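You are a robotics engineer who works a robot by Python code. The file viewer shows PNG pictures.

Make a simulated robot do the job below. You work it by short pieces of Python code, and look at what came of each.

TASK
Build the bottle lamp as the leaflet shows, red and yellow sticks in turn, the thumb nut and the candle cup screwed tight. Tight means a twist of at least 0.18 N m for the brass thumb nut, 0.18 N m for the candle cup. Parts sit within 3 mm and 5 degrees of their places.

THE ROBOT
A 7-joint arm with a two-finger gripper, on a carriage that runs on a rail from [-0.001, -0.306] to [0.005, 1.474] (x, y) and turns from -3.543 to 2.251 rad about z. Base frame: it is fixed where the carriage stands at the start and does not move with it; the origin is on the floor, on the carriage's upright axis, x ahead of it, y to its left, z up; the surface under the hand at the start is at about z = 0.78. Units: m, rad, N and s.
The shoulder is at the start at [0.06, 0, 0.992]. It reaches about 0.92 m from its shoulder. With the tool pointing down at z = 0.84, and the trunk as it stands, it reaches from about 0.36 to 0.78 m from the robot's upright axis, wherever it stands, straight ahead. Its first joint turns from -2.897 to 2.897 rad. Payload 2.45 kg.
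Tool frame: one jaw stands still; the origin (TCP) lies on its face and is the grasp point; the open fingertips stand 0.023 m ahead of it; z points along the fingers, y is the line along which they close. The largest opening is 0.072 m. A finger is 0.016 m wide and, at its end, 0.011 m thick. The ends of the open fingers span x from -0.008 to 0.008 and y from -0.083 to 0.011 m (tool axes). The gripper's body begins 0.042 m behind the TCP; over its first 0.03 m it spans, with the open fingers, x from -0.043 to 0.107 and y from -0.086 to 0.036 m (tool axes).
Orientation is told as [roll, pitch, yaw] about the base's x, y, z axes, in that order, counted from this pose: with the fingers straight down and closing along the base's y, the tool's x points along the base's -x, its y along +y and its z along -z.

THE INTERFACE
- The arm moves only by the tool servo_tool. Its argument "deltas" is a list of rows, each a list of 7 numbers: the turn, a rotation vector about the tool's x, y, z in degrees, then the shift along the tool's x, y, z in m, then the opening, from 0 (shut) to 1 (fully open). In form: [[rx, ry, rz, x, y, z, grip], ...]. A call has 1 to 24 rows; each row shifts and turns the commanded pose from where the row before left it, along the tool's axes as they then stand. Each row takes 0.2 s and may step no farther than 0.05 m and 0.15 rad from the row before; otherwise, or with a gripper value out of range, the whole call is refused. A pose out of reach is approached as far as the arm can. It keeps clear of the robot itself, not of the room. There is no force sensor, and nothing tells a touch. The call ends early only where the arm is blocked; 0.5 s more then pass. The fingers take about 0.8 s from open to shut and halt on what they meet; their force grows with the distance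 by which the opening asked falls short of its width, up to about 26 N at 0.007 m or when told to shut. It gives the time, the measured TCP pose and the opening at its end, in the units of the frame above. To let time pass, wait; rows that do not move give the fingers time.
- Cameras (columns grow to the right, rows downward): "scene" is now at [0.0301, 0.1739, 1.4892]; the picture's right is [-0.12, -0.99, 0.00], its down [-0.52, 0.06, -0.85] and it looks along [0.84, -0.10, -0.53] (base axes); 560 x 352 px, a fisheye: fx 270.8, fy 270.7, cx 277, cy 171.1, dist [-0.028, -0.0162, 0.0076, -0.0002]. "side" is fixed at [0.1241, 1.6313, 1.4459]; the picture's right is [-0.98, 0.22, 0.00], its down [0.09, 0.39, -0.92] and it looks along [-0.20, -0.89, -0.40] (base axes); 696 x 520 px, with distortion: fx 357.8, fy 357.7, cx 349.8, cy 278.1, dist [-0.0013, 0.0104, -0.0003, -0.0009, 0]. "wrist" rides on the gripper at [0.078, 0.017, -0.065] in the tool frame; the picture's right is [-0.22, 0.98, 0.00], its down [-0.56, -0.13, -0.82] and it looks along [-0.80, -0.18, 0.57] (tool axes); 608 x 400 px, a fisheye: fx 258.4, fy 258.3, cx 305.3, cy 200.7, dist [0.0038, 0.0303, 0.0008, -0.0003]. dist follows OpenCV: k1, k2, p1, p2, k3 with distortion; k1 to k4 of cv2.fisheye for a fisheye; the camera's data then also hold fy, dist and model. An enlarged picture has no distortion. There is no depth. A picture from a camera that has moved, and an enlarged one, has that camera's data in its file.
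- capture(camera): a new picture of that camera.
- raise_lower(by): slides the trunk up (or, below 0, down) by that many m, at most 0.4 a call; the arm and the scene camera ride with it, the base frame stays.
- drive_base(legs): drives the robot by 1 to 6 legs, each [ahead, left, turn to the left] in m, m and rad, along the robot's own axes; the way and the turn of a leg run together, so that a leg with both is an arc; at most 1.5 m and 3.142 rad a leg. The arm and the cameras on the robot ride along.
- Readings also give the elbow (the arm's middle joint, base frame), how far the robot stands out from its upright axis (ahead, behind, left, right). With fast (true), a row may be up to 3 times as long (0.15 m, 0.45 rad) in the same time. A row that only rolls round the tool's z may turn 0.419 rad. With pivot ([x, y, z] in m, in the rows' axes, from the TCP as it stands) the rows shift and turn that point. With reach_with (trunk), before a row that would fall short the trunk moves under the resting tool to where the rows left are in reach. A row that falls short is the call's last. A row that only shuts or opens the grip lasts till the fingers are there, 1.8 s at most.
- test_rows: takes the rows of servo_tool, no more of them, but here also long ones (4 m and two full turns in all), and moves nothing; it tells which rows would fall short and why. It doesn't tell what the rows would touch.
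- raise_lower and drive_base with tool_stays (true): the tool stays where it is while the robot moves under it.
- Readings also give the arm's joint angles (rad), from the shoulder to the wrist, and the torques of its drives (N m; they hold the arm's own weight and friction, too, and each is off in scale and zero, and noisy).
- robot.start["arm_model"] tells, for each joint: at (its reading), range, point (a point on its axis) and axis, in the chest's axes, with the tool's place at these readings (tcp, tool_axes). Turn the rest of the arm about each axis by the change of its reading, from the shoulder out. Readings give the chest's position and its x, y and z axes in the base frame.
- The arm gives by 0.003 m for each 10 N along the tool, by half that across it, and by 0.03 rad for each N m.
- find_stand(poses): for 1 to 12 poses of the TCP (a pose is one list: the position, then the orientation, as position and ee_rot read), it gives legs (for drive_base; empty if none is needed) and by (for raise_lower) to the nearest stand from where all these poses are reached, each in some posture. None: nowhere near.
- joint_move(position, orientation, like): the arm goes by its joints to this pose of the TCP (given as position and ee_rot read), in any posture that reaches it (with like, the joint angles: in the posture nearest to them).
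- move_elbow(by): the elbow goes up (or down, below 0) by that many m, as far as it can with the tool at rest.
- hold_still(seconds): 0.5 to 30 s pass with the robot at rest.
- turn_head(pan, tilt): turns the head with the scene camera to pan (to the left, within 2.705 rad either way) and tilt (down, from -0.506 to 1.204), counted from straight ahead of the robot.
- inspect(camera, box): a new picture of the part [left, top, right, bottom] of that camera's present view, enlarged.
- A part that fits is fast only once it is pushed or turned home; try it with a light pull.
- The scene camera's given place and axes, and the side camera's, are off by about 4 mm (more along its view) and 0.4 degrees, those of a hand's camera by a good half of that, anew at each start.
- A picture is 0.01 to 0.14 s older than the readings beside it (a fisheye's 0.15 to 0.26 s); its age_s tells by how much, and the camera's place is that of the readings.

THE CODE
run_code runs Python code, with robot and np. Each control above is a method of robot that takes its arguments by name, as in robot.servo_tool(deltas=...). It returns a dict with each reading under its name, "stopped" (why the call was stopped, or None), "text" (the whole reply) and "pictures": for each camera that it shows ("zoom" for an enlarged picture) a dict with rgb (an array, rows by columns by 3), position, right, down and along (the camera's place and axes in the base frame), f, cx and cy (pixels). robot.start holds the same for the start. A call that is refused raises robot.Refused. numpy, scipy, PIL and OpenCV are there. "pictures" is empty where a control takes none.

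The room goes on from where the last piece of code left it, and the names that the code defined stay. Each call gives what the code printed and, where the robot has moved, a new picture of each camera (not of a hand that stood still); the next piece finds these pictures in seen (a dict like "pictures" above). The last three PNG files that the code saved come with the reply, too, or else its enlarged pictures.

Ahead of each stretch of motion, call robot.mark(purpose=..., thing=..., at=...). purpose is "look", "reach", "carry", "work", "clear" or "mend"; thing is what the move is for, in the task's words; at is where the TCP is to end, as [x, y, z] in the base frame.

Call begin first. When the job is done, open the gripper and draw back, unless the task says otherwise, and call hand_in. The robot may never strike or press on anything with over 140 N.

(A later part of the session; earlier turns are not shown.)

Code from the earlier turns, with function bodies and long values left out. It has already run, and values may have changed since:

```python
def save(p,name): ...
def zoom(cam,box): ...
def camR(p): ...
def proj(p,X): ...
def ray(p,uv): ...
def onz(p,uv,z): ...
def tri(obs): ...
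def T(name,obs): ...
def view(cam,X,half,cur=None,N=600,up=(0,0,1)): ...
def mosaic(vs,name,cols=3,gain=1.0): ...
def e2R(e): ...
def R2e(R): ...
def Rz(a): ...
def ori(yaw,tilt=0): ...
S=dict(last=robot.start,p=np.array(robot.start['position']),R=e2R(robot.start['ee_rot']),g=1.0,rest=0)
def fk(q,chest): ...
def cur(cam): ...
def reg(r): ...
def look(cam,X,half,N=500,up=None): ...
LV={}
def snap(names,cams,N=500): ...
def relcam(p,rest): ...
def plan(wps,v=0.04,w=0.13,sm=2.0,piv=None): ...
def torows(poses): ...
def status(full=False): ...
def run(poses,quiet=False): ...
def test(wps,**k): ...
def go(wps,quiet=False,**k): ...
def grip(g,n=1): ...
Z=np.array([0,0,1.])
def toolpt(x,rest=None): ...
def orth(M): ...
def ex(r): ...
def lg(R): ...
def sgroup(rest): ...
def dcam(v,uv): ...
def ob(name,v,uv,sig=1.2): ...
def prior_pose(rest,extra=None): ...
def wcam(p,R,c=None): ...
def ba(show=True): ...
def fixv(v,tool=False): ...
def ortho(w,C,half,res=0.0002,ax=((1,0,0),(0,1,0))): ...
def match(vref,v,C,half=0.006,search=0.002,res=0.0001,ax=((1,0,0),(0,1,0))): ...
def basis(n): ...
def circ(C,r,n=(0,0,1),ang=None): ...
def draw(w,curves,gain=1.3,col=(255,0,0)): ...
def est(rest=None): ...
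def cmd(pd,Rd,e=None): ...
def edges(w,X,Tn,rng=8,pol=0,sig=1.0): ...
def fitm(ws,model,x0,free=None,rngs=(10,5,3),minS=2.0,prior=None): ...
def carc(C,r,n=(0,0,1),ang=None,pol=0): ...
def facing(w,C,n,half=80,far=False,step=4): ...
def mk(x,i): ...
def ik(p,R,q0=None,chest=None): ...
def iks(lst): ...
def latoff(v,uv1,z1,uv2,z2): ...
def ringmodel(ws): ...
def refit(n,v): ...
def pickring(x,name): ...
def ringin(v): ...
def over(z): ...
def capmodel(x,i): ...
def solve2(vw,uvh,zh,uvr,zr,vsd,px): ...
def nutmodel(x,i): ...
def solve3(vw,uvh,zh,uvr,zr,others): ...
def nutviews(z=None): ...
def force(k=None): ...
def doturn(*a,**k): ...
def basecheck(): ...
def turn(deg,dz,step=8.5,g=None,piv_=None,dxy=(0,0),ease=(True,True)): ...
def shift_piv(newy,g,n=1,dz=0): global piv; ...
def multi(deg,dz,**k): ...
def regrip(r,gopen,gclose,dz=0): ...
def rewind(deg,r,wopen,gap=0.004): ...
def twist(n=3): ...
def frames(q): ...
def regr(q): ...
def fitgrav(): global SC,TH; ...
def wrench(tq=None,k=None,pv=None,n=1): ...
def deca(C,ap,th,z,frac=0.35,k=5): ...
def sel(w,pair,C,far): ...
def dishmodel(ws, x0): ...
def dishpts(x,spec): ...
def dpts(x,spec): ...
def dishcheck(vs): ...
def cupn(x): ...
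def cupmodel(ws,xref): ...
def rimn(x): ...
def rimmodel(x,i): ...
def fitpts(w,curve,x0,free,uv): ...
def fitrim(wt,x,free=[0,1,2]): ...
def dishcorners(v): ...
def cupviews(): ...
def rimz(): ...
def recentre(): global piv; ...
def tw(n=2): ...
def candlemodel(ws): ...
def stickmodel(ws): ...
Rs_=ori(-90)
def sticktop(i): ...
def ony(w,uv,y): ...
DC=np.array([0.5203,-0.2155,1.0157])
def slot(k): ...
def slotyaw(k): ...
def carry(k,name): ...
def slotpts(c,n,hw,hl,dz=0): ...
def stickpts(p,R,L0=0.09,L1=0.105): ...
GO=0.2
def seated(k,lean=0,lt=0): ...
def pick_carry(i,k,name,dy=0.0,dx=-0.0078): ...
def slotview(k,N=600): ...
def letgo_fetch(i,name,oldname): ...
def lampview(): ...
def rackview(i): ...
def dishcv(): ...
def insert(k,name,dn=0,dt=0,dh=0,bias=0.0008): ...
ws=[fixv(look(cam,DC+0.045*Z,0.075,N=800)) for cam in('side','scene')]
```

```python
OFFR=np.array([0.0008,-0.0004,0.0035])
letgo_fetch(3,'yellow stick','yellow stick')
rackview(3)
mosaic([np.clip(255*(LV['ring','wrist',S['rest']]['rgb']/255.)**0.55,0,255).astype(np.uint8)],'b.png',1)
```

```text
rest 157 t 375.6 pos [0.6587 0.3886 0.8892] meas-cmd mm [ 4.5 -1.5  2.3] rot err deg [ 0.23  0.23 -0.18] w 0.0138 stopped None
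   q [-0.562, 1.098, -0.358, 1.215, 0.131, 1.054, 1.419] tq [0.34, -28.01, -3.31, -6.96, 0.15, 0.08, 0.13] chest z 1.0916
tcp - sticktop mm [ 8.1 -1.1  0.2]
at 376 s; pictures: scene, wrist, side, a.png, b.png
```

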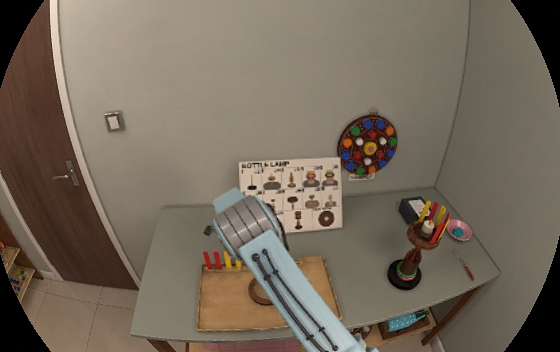

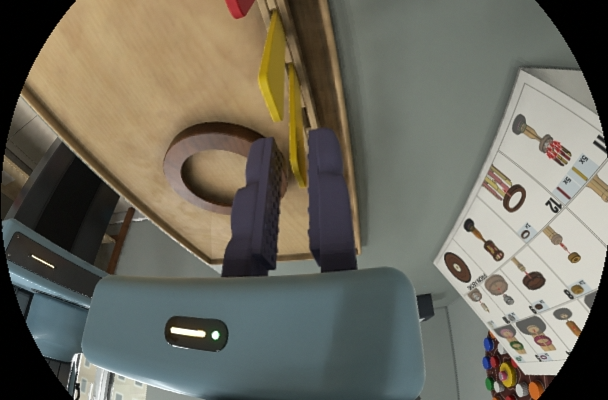

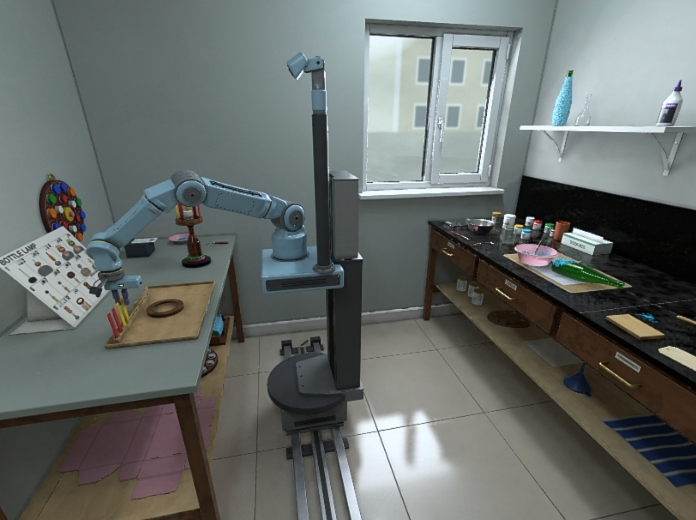

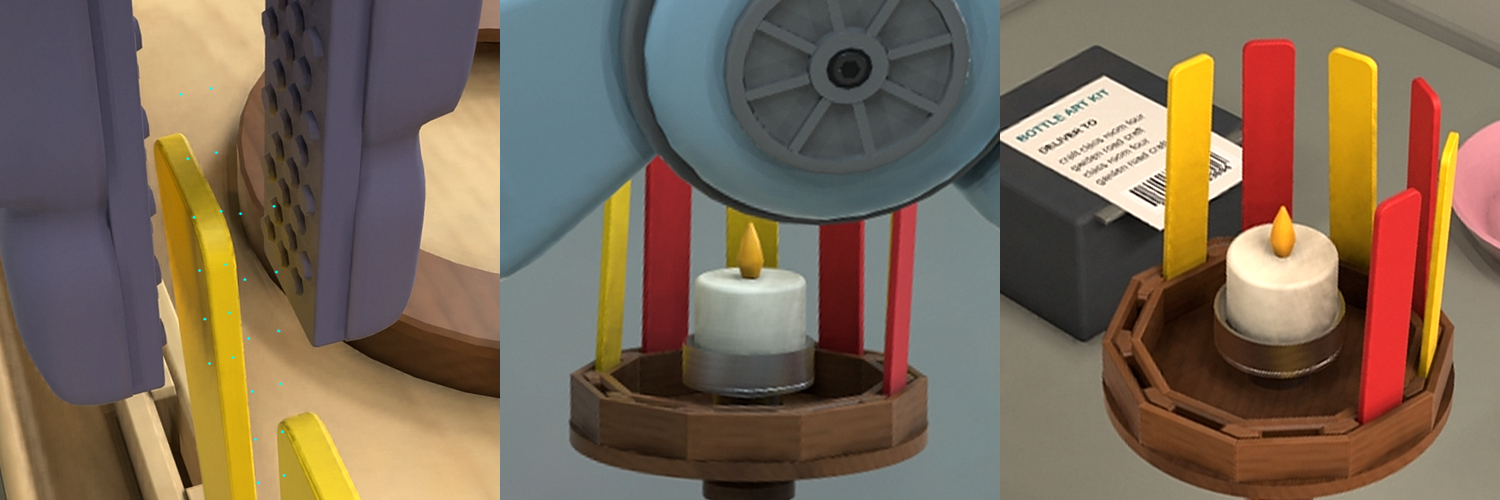

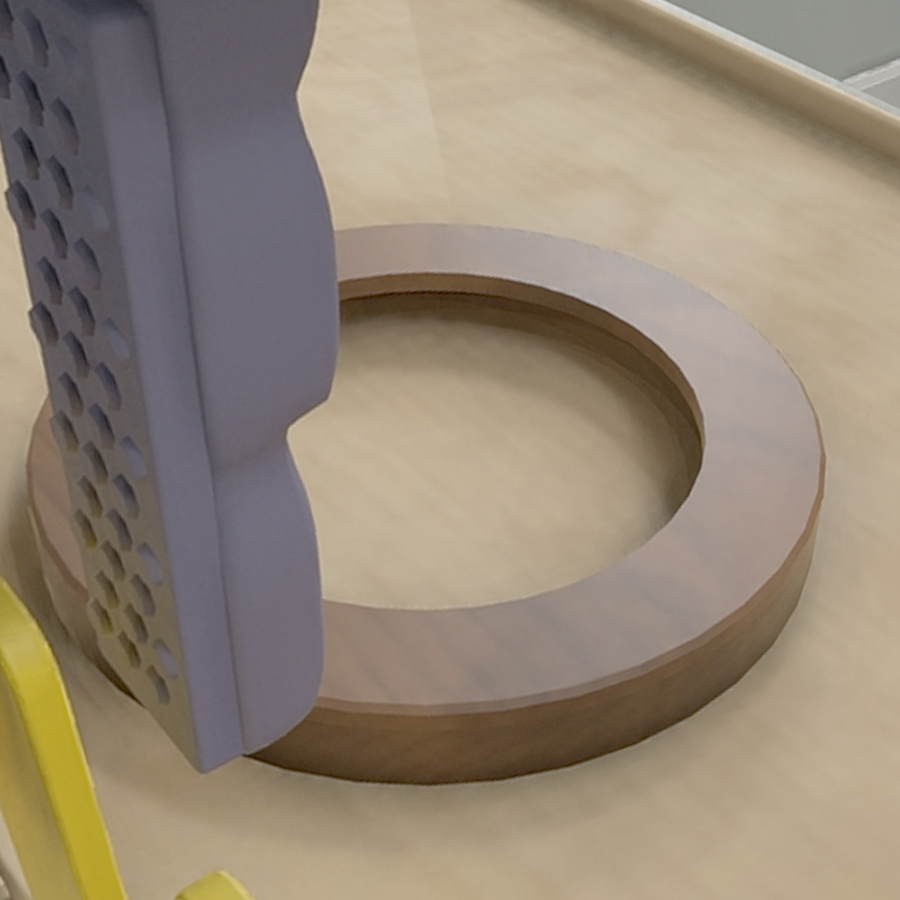

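```python
pick_carry(3,4,'yellow stick',dy=0.0003,dx=-0.0078)
vs=slotview(4)
```

```text
w 0.0031 tcp-top [ 0.9 -0.3  0.9]
rest 159 t 381.2 pos [ 0.5448 -0.1679  1.1287] meas-cmd mm [ 2.3 -1.8  3.6] rot err deg [ 0.15  0.05 -0.28] w 0.0029 stopped None
   q [0.476, 0.621, -0.171, 1.356, -0.284, 1.389, -0.604] tq [-0.46, -22.43, -1.86, -8.16, 0.03, -0.11, 0.04] chest z 1.0917
bottom-slot (n,t,z) mm [ 0.4 -2.2  7.7] wrench [ 0.93  0.38 -0.34 -0.09  0.   -0.03]
at 381 s; pictures: scene, wrist, side, a.png
```

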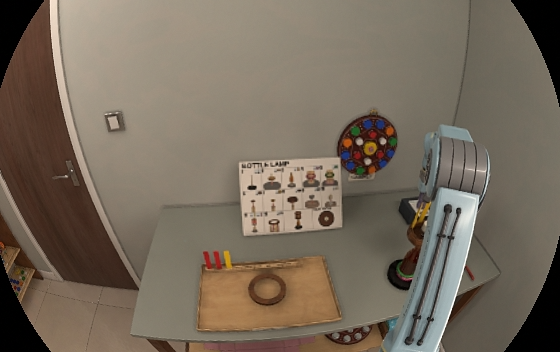

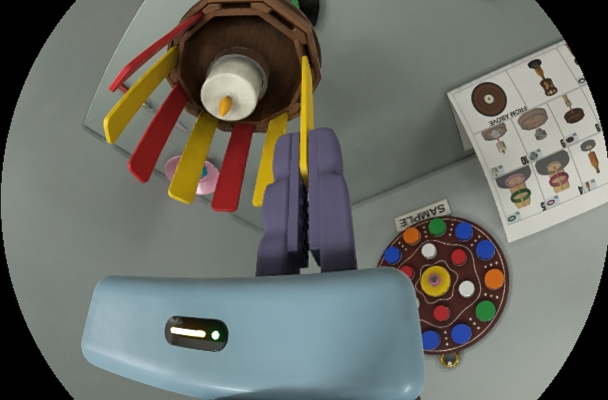

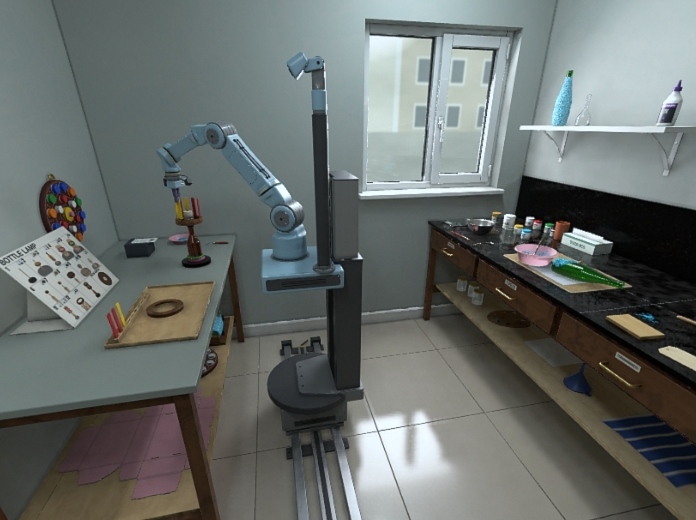

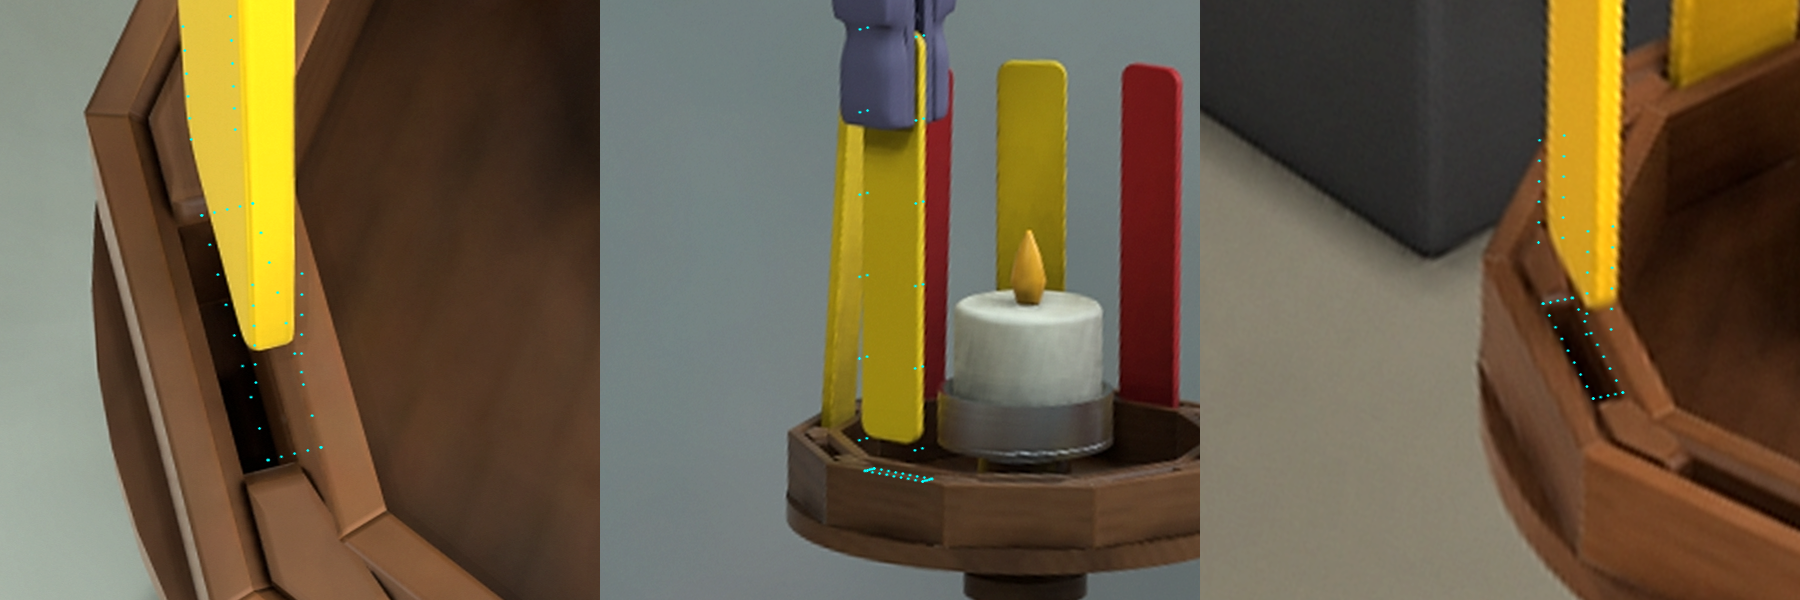

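```python
ok=insert(4,'yellow stick',dn=0.0009,dt=0.0029,dh=0.0008,bias=0.0)
vs=slotview(4)
```

```text
mouth: bottom (n,t,z) [ 0.5  1.2 -6.6] [-0.05 -0.03  0.21  0.3   0.22  0.08]
floor: bottom (n,t,z) [  0.8   1.7 -15.4] [ 1.29  1.4  -4.42 -0.05  0.11 -0.01]
rest 161 t 383.2 pos [ 0.5421 -0.1649  1.1056] meas-cmd mm [ 1.9 -0.8  5.6] rot err deg [-0.13  0.13 -0.28] w 0.0033 stopped None
   q [0.469, 0.634, -0.171, 1.41, -0.258, 1.307, -0.574] tq [-1.18, -19.82, -1.51, -6.75, 0.27, 0.14, 0.02] chest z 1.0918
bottom-slot (n,t,z) mm [  0.8   1.7 -15.4] wrench [ 1.29  1.4  -4.42 -0.05  0.11 -0.01]
at 383 s; pictures: scene, wrist, side, a.png
```

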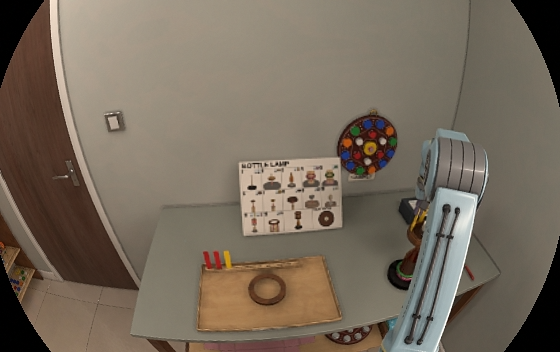

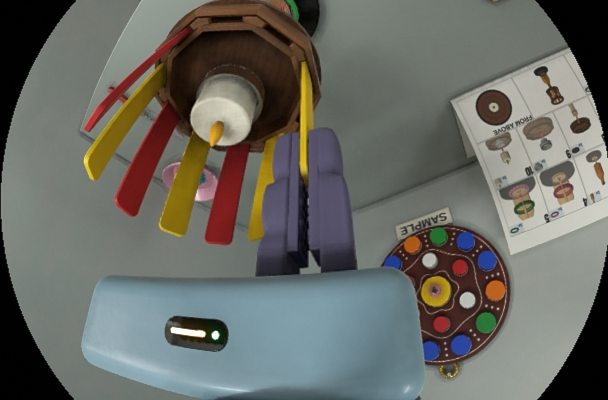

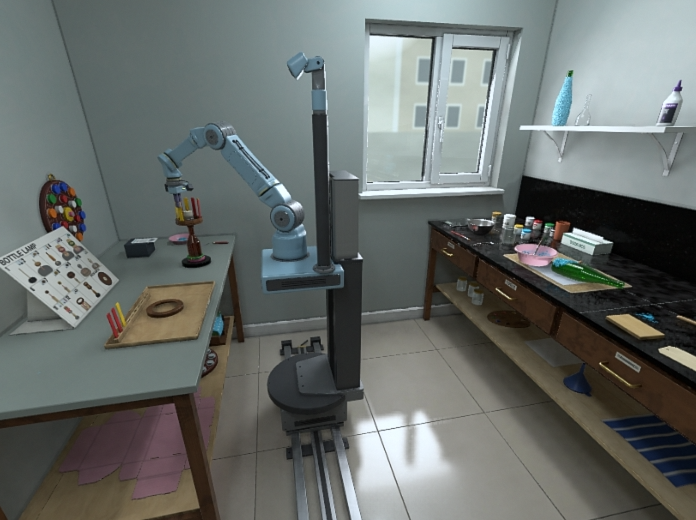

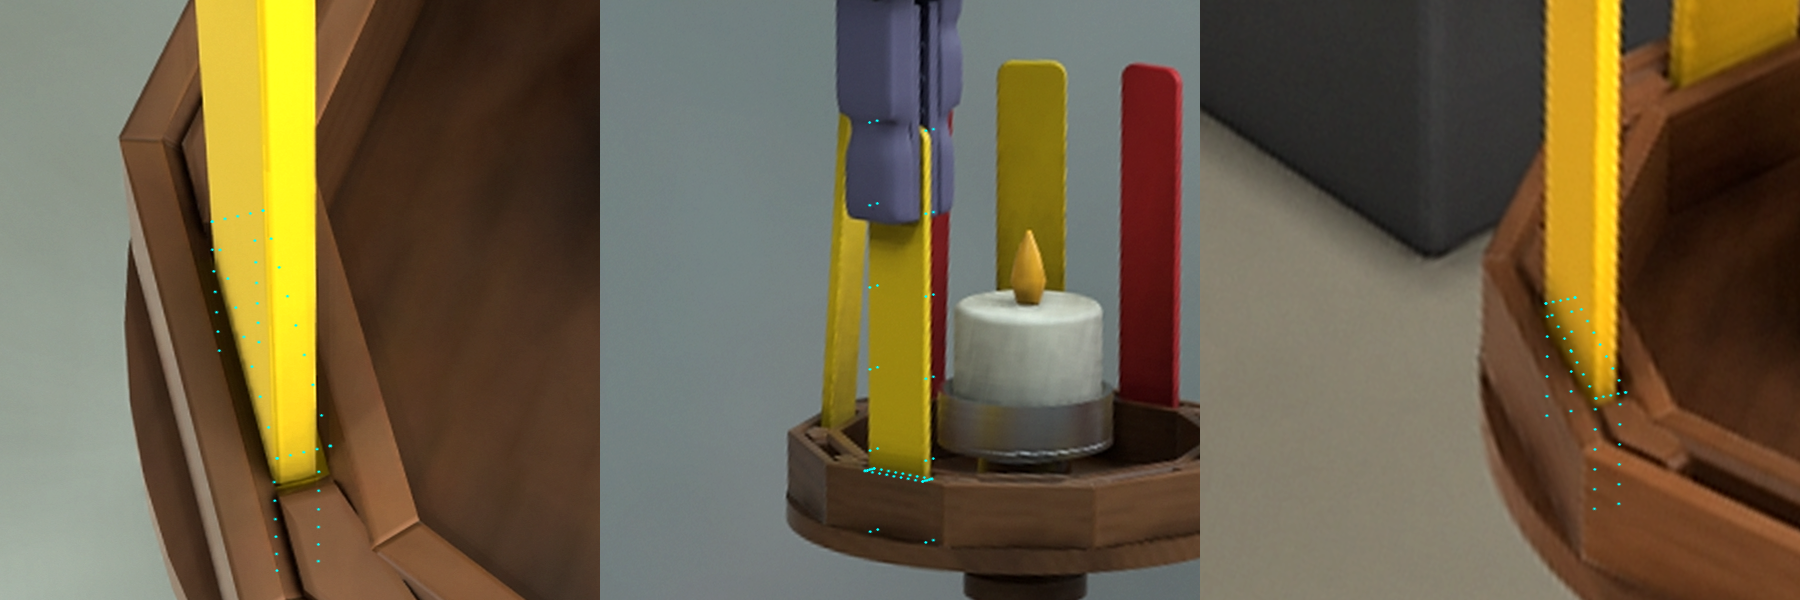

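```python
OFFR=np.array([0.0006,0.0,0.0035])
letgo_fetch(2,'yellow stick','yellow stick')
rackview(2)
mosaic([np.clip(255*(LV['ring','wrist',S['rest']]['rgb']/255.)**0.55,0,255).astype(np.uint8)],'b.png',1)
```

```text
rest 163 t 389.2 pos [0.6582 0.4249 0.8911] meas-cmd mm [ 3.8 -0.8  4.2] rot err deg [-0.06  0.11 -0.07] w 0.0139 stopped None
   q [-0.604, 1.131, -0.36, 1.129, 0.099, 1.112, 1.473] tq [-0.16, -28.02, -3.31, -6.51, 0.12, 0.04, 0.04] chest z 1.0917
tcp - sticktop mm [ 7.7 -0.8  1. ]
at 389 s; pictures: scene, wrist, side, a.png, b.png
```

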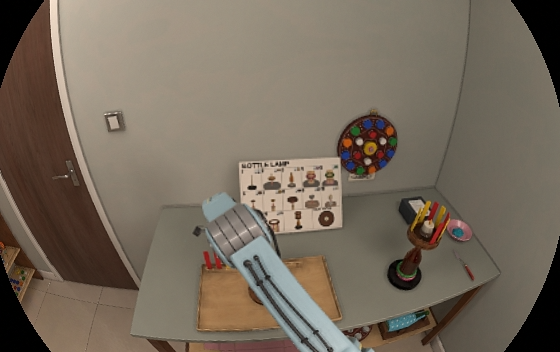

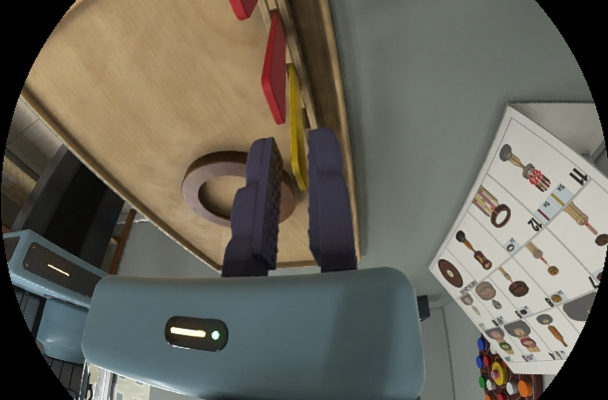

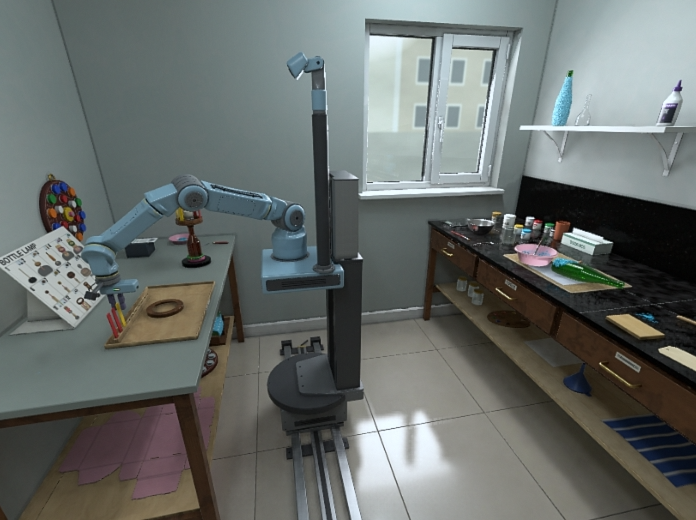

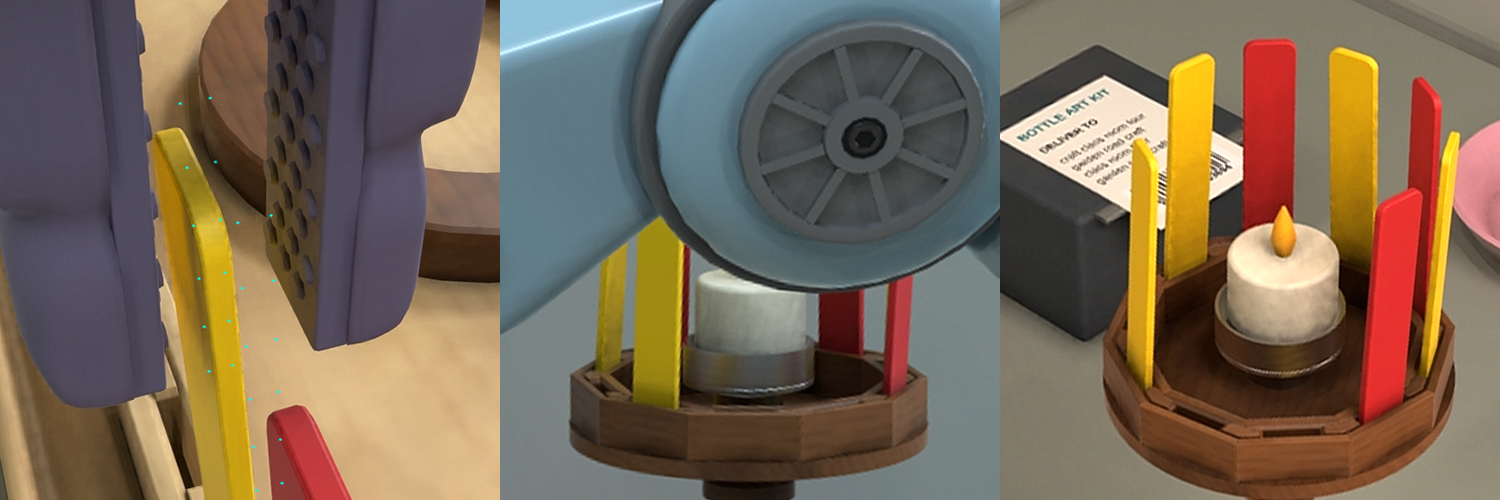

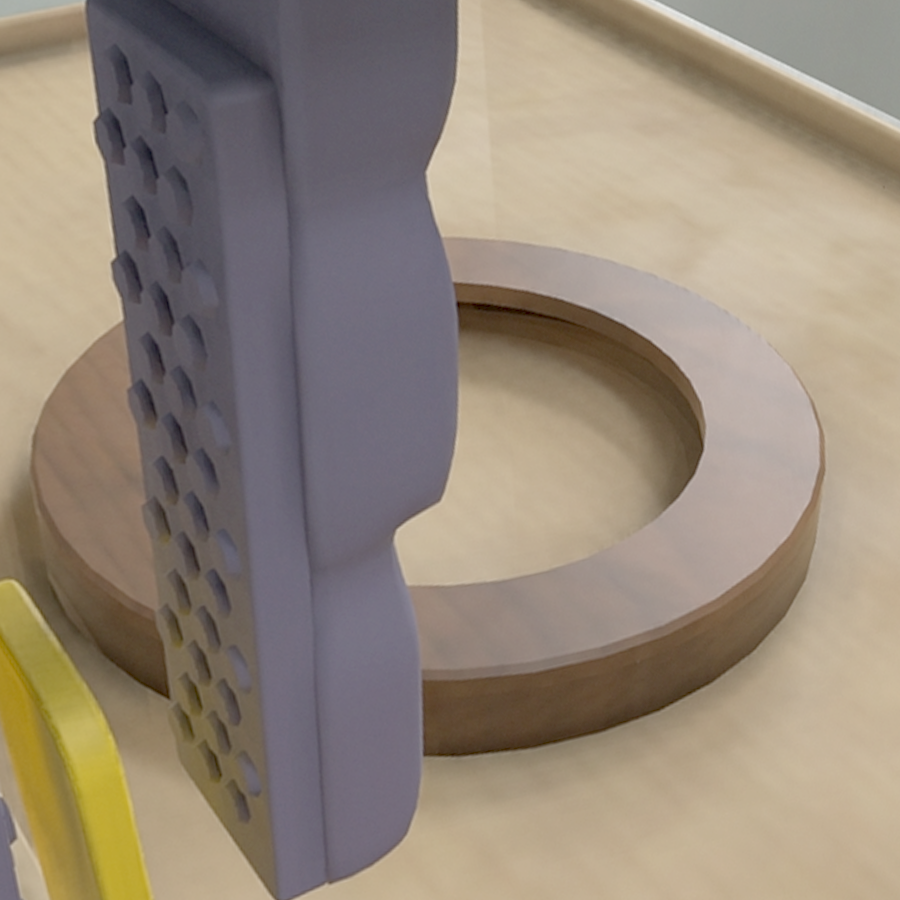

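```python
pick_carry(2,-4,'yellow stick',dy=-0.0005,dx=-0.0074)
vs=slotview(-4)
```

```text
w 0.0031 tcp-top [-0.7 -1.9  0.8]
rest 165 t 395.0 pos [ 0.4866 -0.181   1.13  ] meas-cmd mm [ 3.8 -1.6  4.9] rot err deg [ 0.12  0.04 -0.06] w 0.0031 stopped None
   q [0.227, 0.595, -0.672, 1.538, 0.01, 1.356, 0.967] tq [1.05, -19.9, -4.26, -7.44, -0.08, 0.25, -0.06] chest z 1.0917
bottom-slot (n,t,z) mm [-1.5 -1.3  9.1] wrench [-0.7  -0.86  0.4   0.33 -0.06  0.06]
at 395 s; pictures: scene, wrist, side, a.png
```

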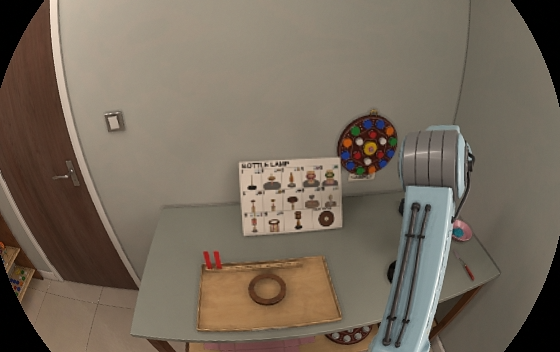

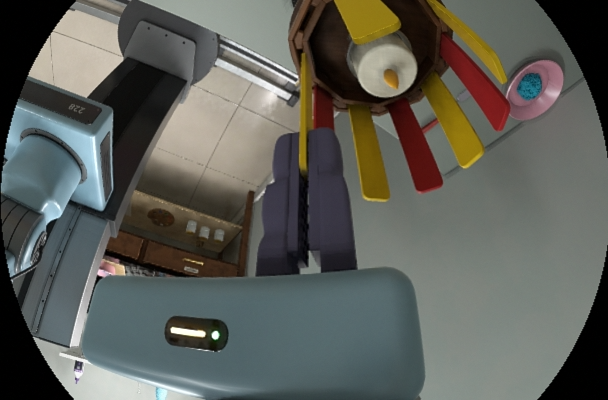

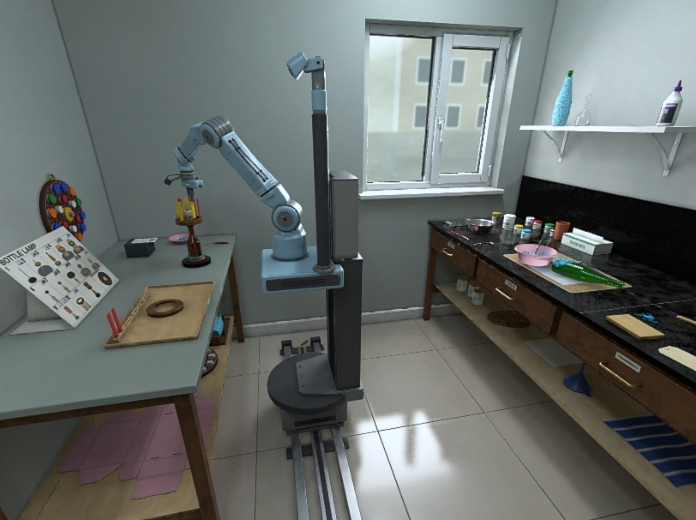

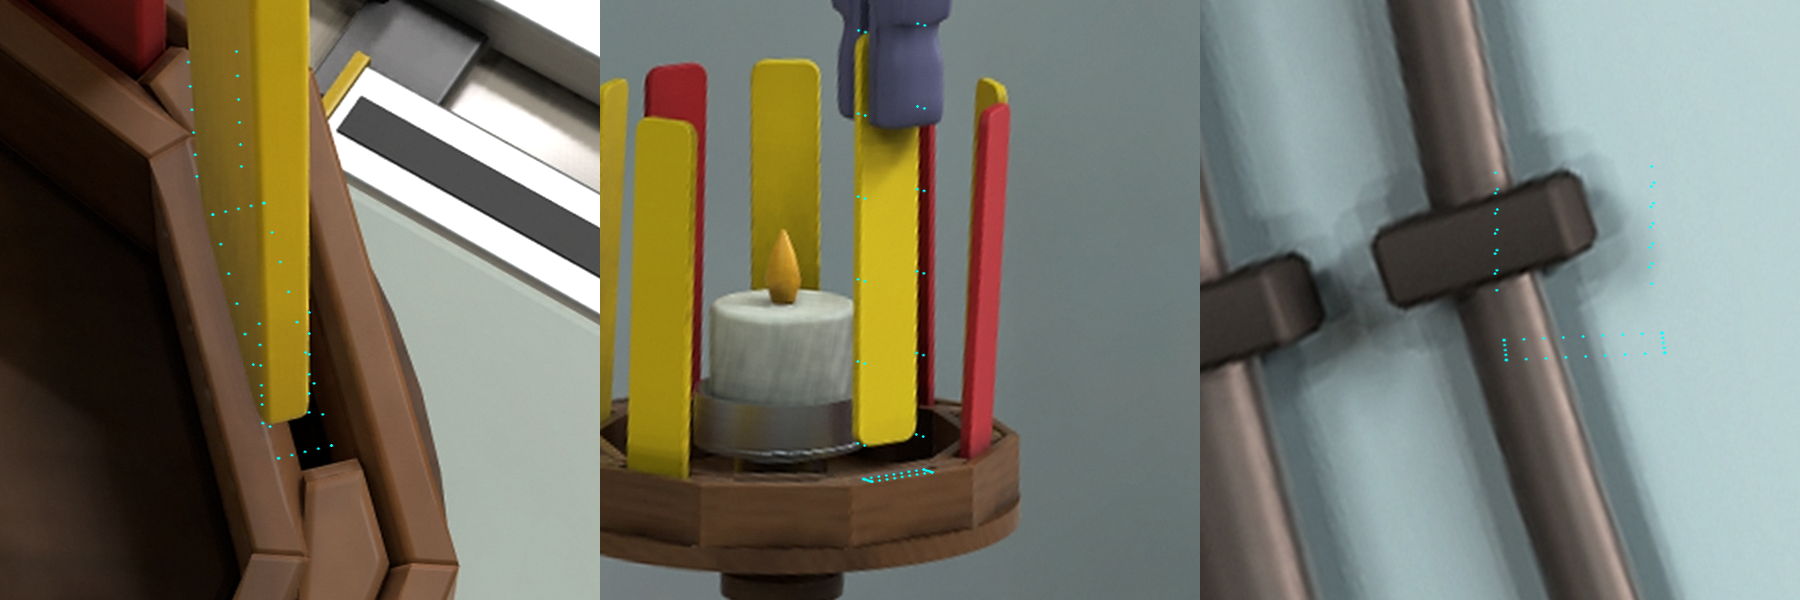

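```python
ok=insert(-4,'yellow stick',dn=0.0024,dt=0.0014,dh=0.0,bias=0.0)
vs=slotview(-4)
```

```text
mouth: bottom (n,t,z) [ 0.7  1.3 -7.4] [ 0.39  0.03 -1.58 -0.09  0.02 -0.07]
floor: bottom (n,t,z) [  0.9   1.4 -14.3] [ 0.16 -0.81 -8.89  0.04 -0.03 -0.07]
rest 167 t 397.0 pos [ 0.4808 -0.181   1.1056] meas-cmd mm [ 0.7 -2.2  6.2] rot err deg [ 0.   -0.16 -0.06] w 0.0031 stopped None
   q [0.23, 0.611, -0.665, 1.588, 0.058, 1.278, 0.972] tq [0.59, -15.77, -3.3, -4.92, 0.0, 0.0, 0.08] chest z 1.0918
bottom-slot (n,t,z) mm [  0.9   1.4 -14.3] wrench [ 0.16 -0.81 -8.89  0.04 -0.03 -0.07]
at 397 s; pictures: scene, wrist, side, a.png
```

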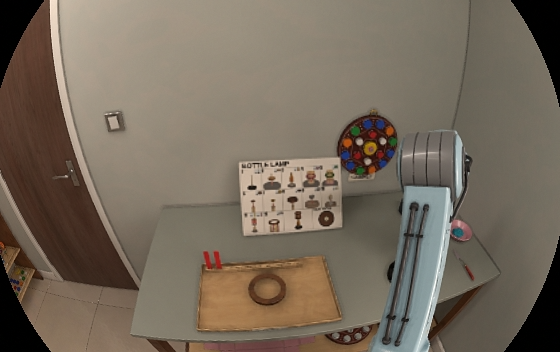

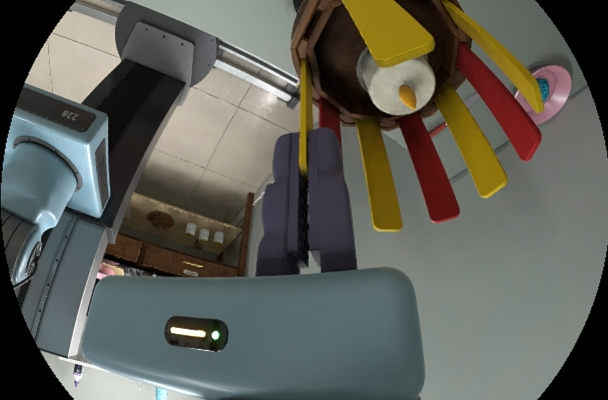

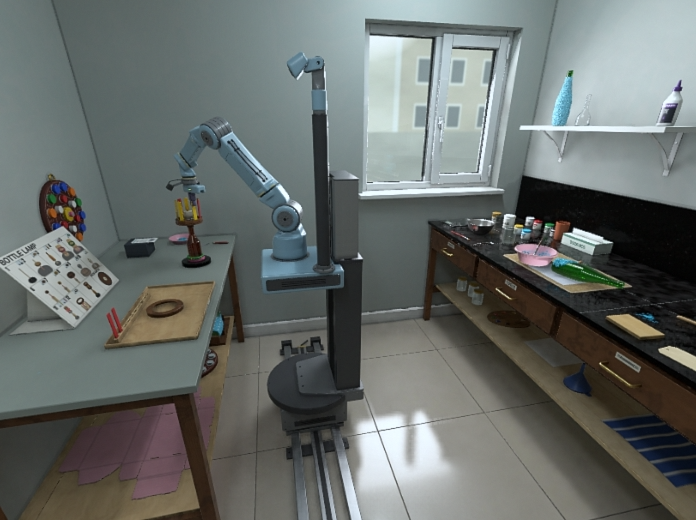

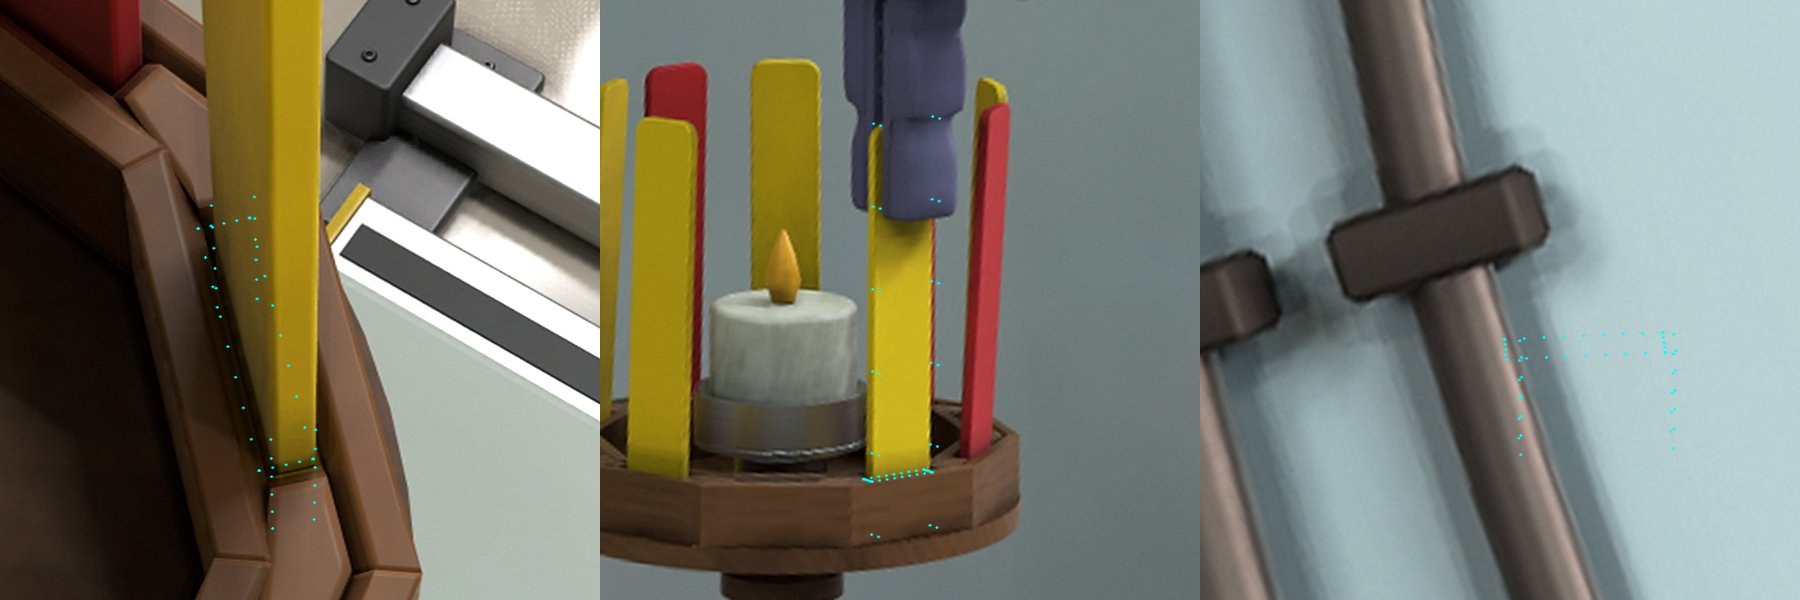

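```python
def letgo_fetch(i,name,oldname,up=0.0):
    "open, rise, and go down over rack stick i"
    p0=S['p']+up*Z; R0_=S['R']; ty=R0_[:,1]
    robot.mark(purpose='clear',thing=oldname,at=list(p0+0.003*ty+0.044*Z))
    rows=[(p0,R0_,0.0),(p0,R0_,0.04)] if up else []
    rows+=[(p0+0.0003*ty+0.0005*Z,R0_,0.1),(p0+0.0022*ty+0.001*Z,R0_,0.17),(p0+0.003*ty+0.008*Z,R0_,GO),(p0+0.003*ty+0.024*Z,R0_,GO),(p0+0.003*ty+0.044*Z,R0_,GO)]
    run(rows,quiet=True)
    if i is None: return
    pt=sticktop(i)+np.array([0.0045,0,0.001]); pc=pt-OFFR
    robot.mark(purpose='reach',thing=name,at=list(pt))
    y0=np.degrees(np.arctan2(-R0_[0,1],R0_[1,1])); y0=(y0+90+180)%360-180-90
    wps=[(np.array([S['p'][0]*0.6+0.4*0.62,-0.07,S['p'][2]+0.004]),ori(y0+(-90-y0)*0.3),None),(pc+np.array([-0.003,-0.02,0.095]),Rs_,None),(pc+0.04*Z,Rs_,None,0.03),(pc,Rs_,None,0.015)]
    go(wps,v=0.045)
OFFR=np.array([-0.0002,0.0002,0.0035])
letgo_fetch(1,'red stick','yellow stick',up=0.0024)
rackview(1)
mosaic([np.clip(255*(LV['ring','wrist',S['rest']]['rgb']/255.)**0.55,0,255).astype(np.uint8)],'b.png',1)
```

```text
rest 169 t 403.7 pos [0.6566 0.4588 0.8898] meas-cmd mm [ 1.4 -2.7  2.9] rot err deg [-0.17 -0.17 -0.13] w 0.0142 stopped None
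   q [-0.639, 1.173, -0.363, 1.031, 0.075, 1.171, 1.522] tq [-0.31, -27.75, -3.28, -6.65, 0.13, 0.02, 0.1] chest z 1.0917
tcp - sticktop mm [ 6.9 -2.9  0.4]
at 404 s; pictures: scene, wrist, side, a.png, b.png
```

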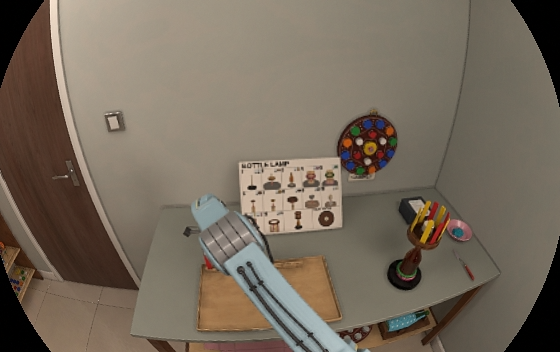

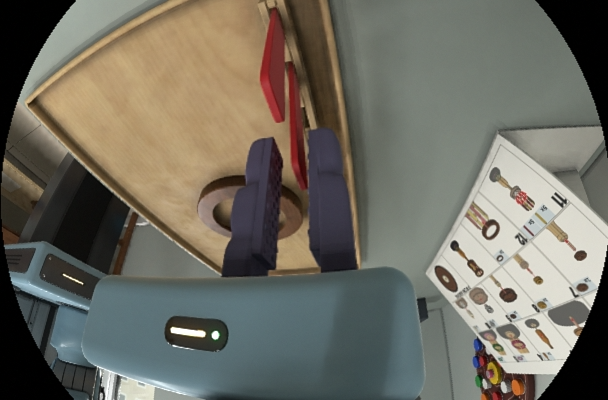

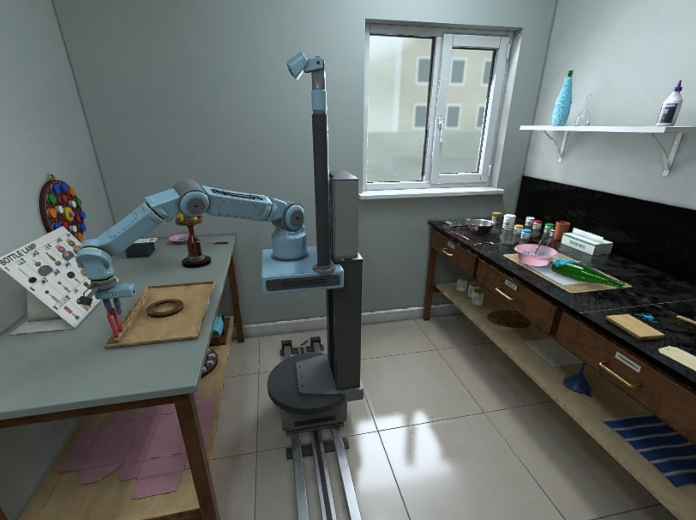

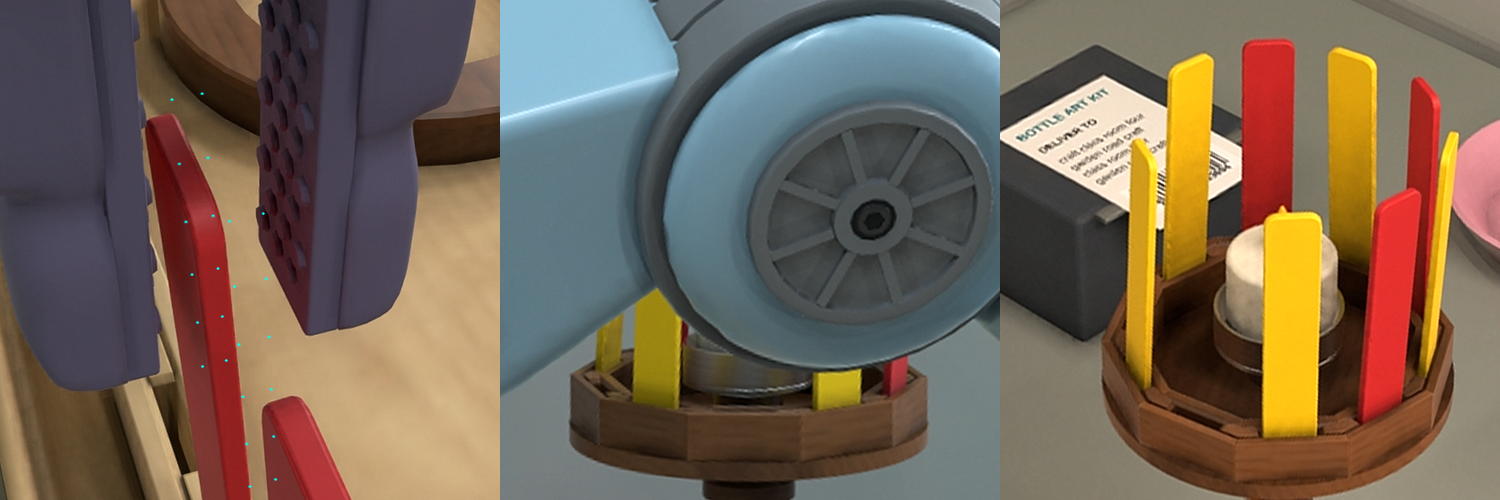

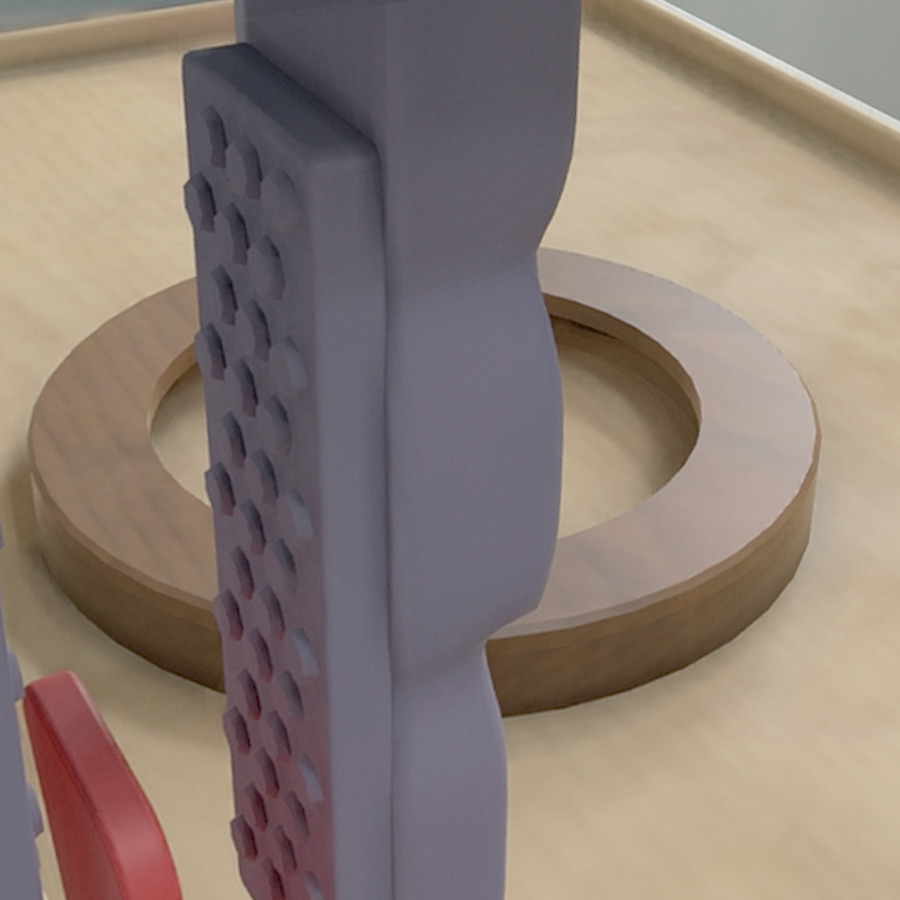

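```python
pick_carry(1,3,'red stick',dy=0.0003,dx=-0.0074)
vs=slotview(3)
```

```text
w 0.0027 tcp-top [-1.  -1.2  1.2]
rest 171 t 409.8 pos [ 0.5673 -0.1898  1.1289] meas-cmd mm [ 0.9 -1.   3.8] rot err deg [0.   0.   0.08] w 0.0027 stopped None
   q [0.429, 0.717, -0.298, 1.192, -0.23, 1.499, -0.086] tq [0.39, -24.0, -2.53, -8.19, -0.16, 0.17, 0.0] chest z 1.0917
bottom-slot (n,t,z) mm [ 0.5 -0.7  7.8] wrench [-0.24 -0.12  0.57  0.12  0.05  0.01]
at 410 s; pictures: scene, wrist, side, a.png
```

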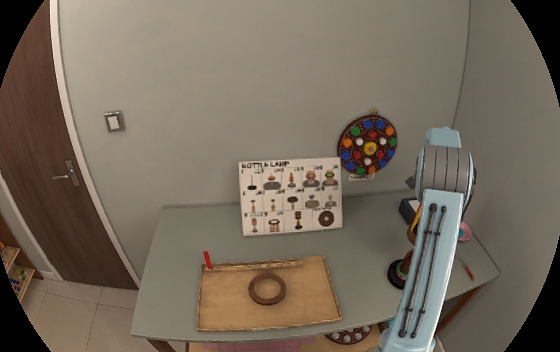

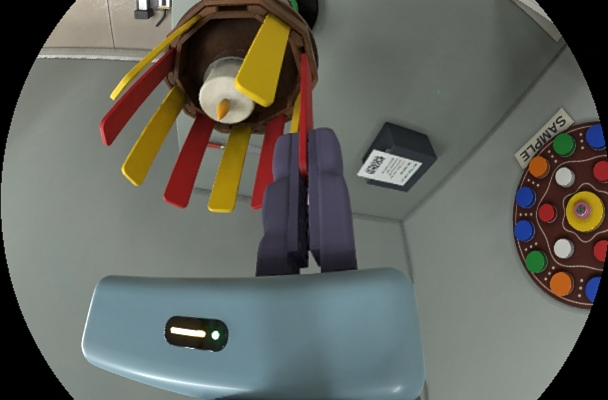

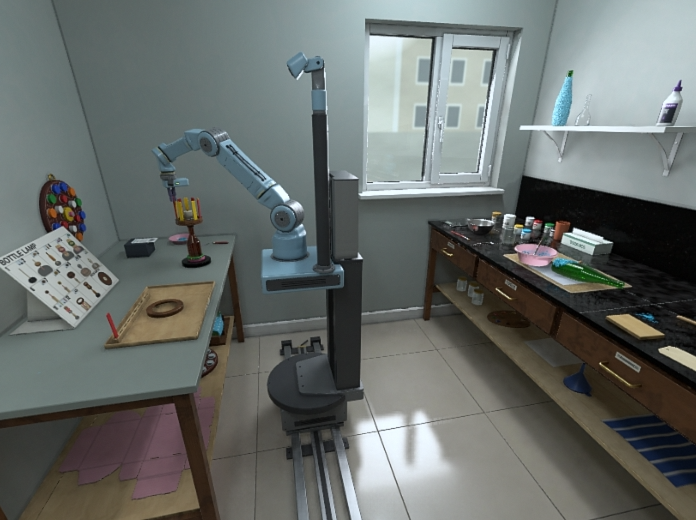

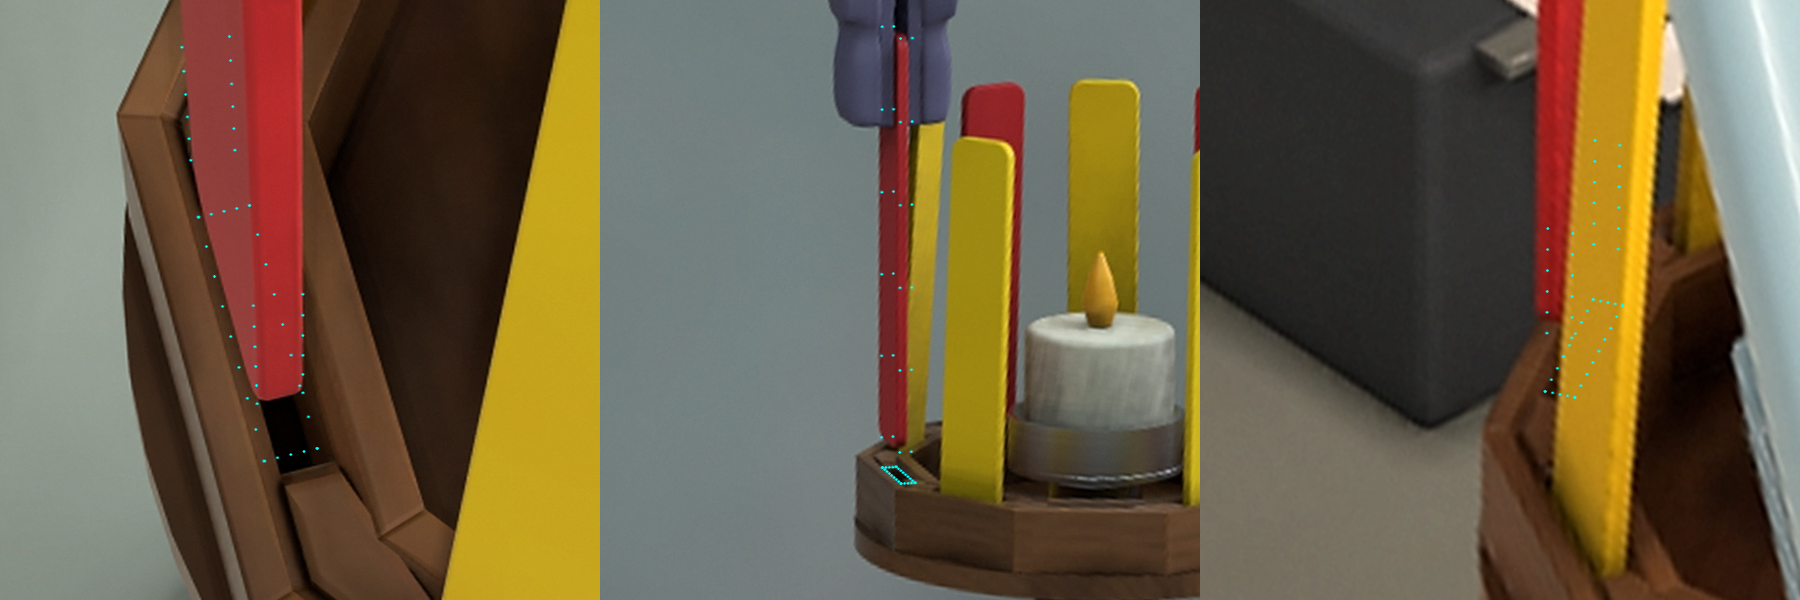

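```python
ok=insert(3,'red stick',dn=-0.0012,dt=0.0002,dh=0.0002,bias=0.0)
vs=slotview(3)
```

```text
mouth: bottom (n,t,z) [-0.4 -0.1 -6.6] [ 0.47 -0.03  0.07  0.09  0.17  0.03]
floor: bottom (n,t,z) [  0.9  -1.5 -14.6] [ 0.6   0.38 -6.36 -0.24 -0.   -0.1 ]
rest 173 t 411.8 pos [ 0.569  -0.1905  1.1057] meas-cmd mm [ 3.8 -1.3  5.2] rot err deg [-0.05 -0.03  0.08] w 0.0027 stopped None
   q [0.429, 0.731, -0.293, 1.239, -0.197, 1.421, -0.063] tq [-0.46, -20.53, -2.67, -6.01, -0.07, -0.09, 0.11] chest z 1.0918
bottom-slot (n,t,z) mm [  0.9  -1.5 -14.6] wrench [ 0.6   0.38 -6.36 -0.24 -0.   -0.1 ]
at 412 s; pictures: scene, wrist, side, a.png
```

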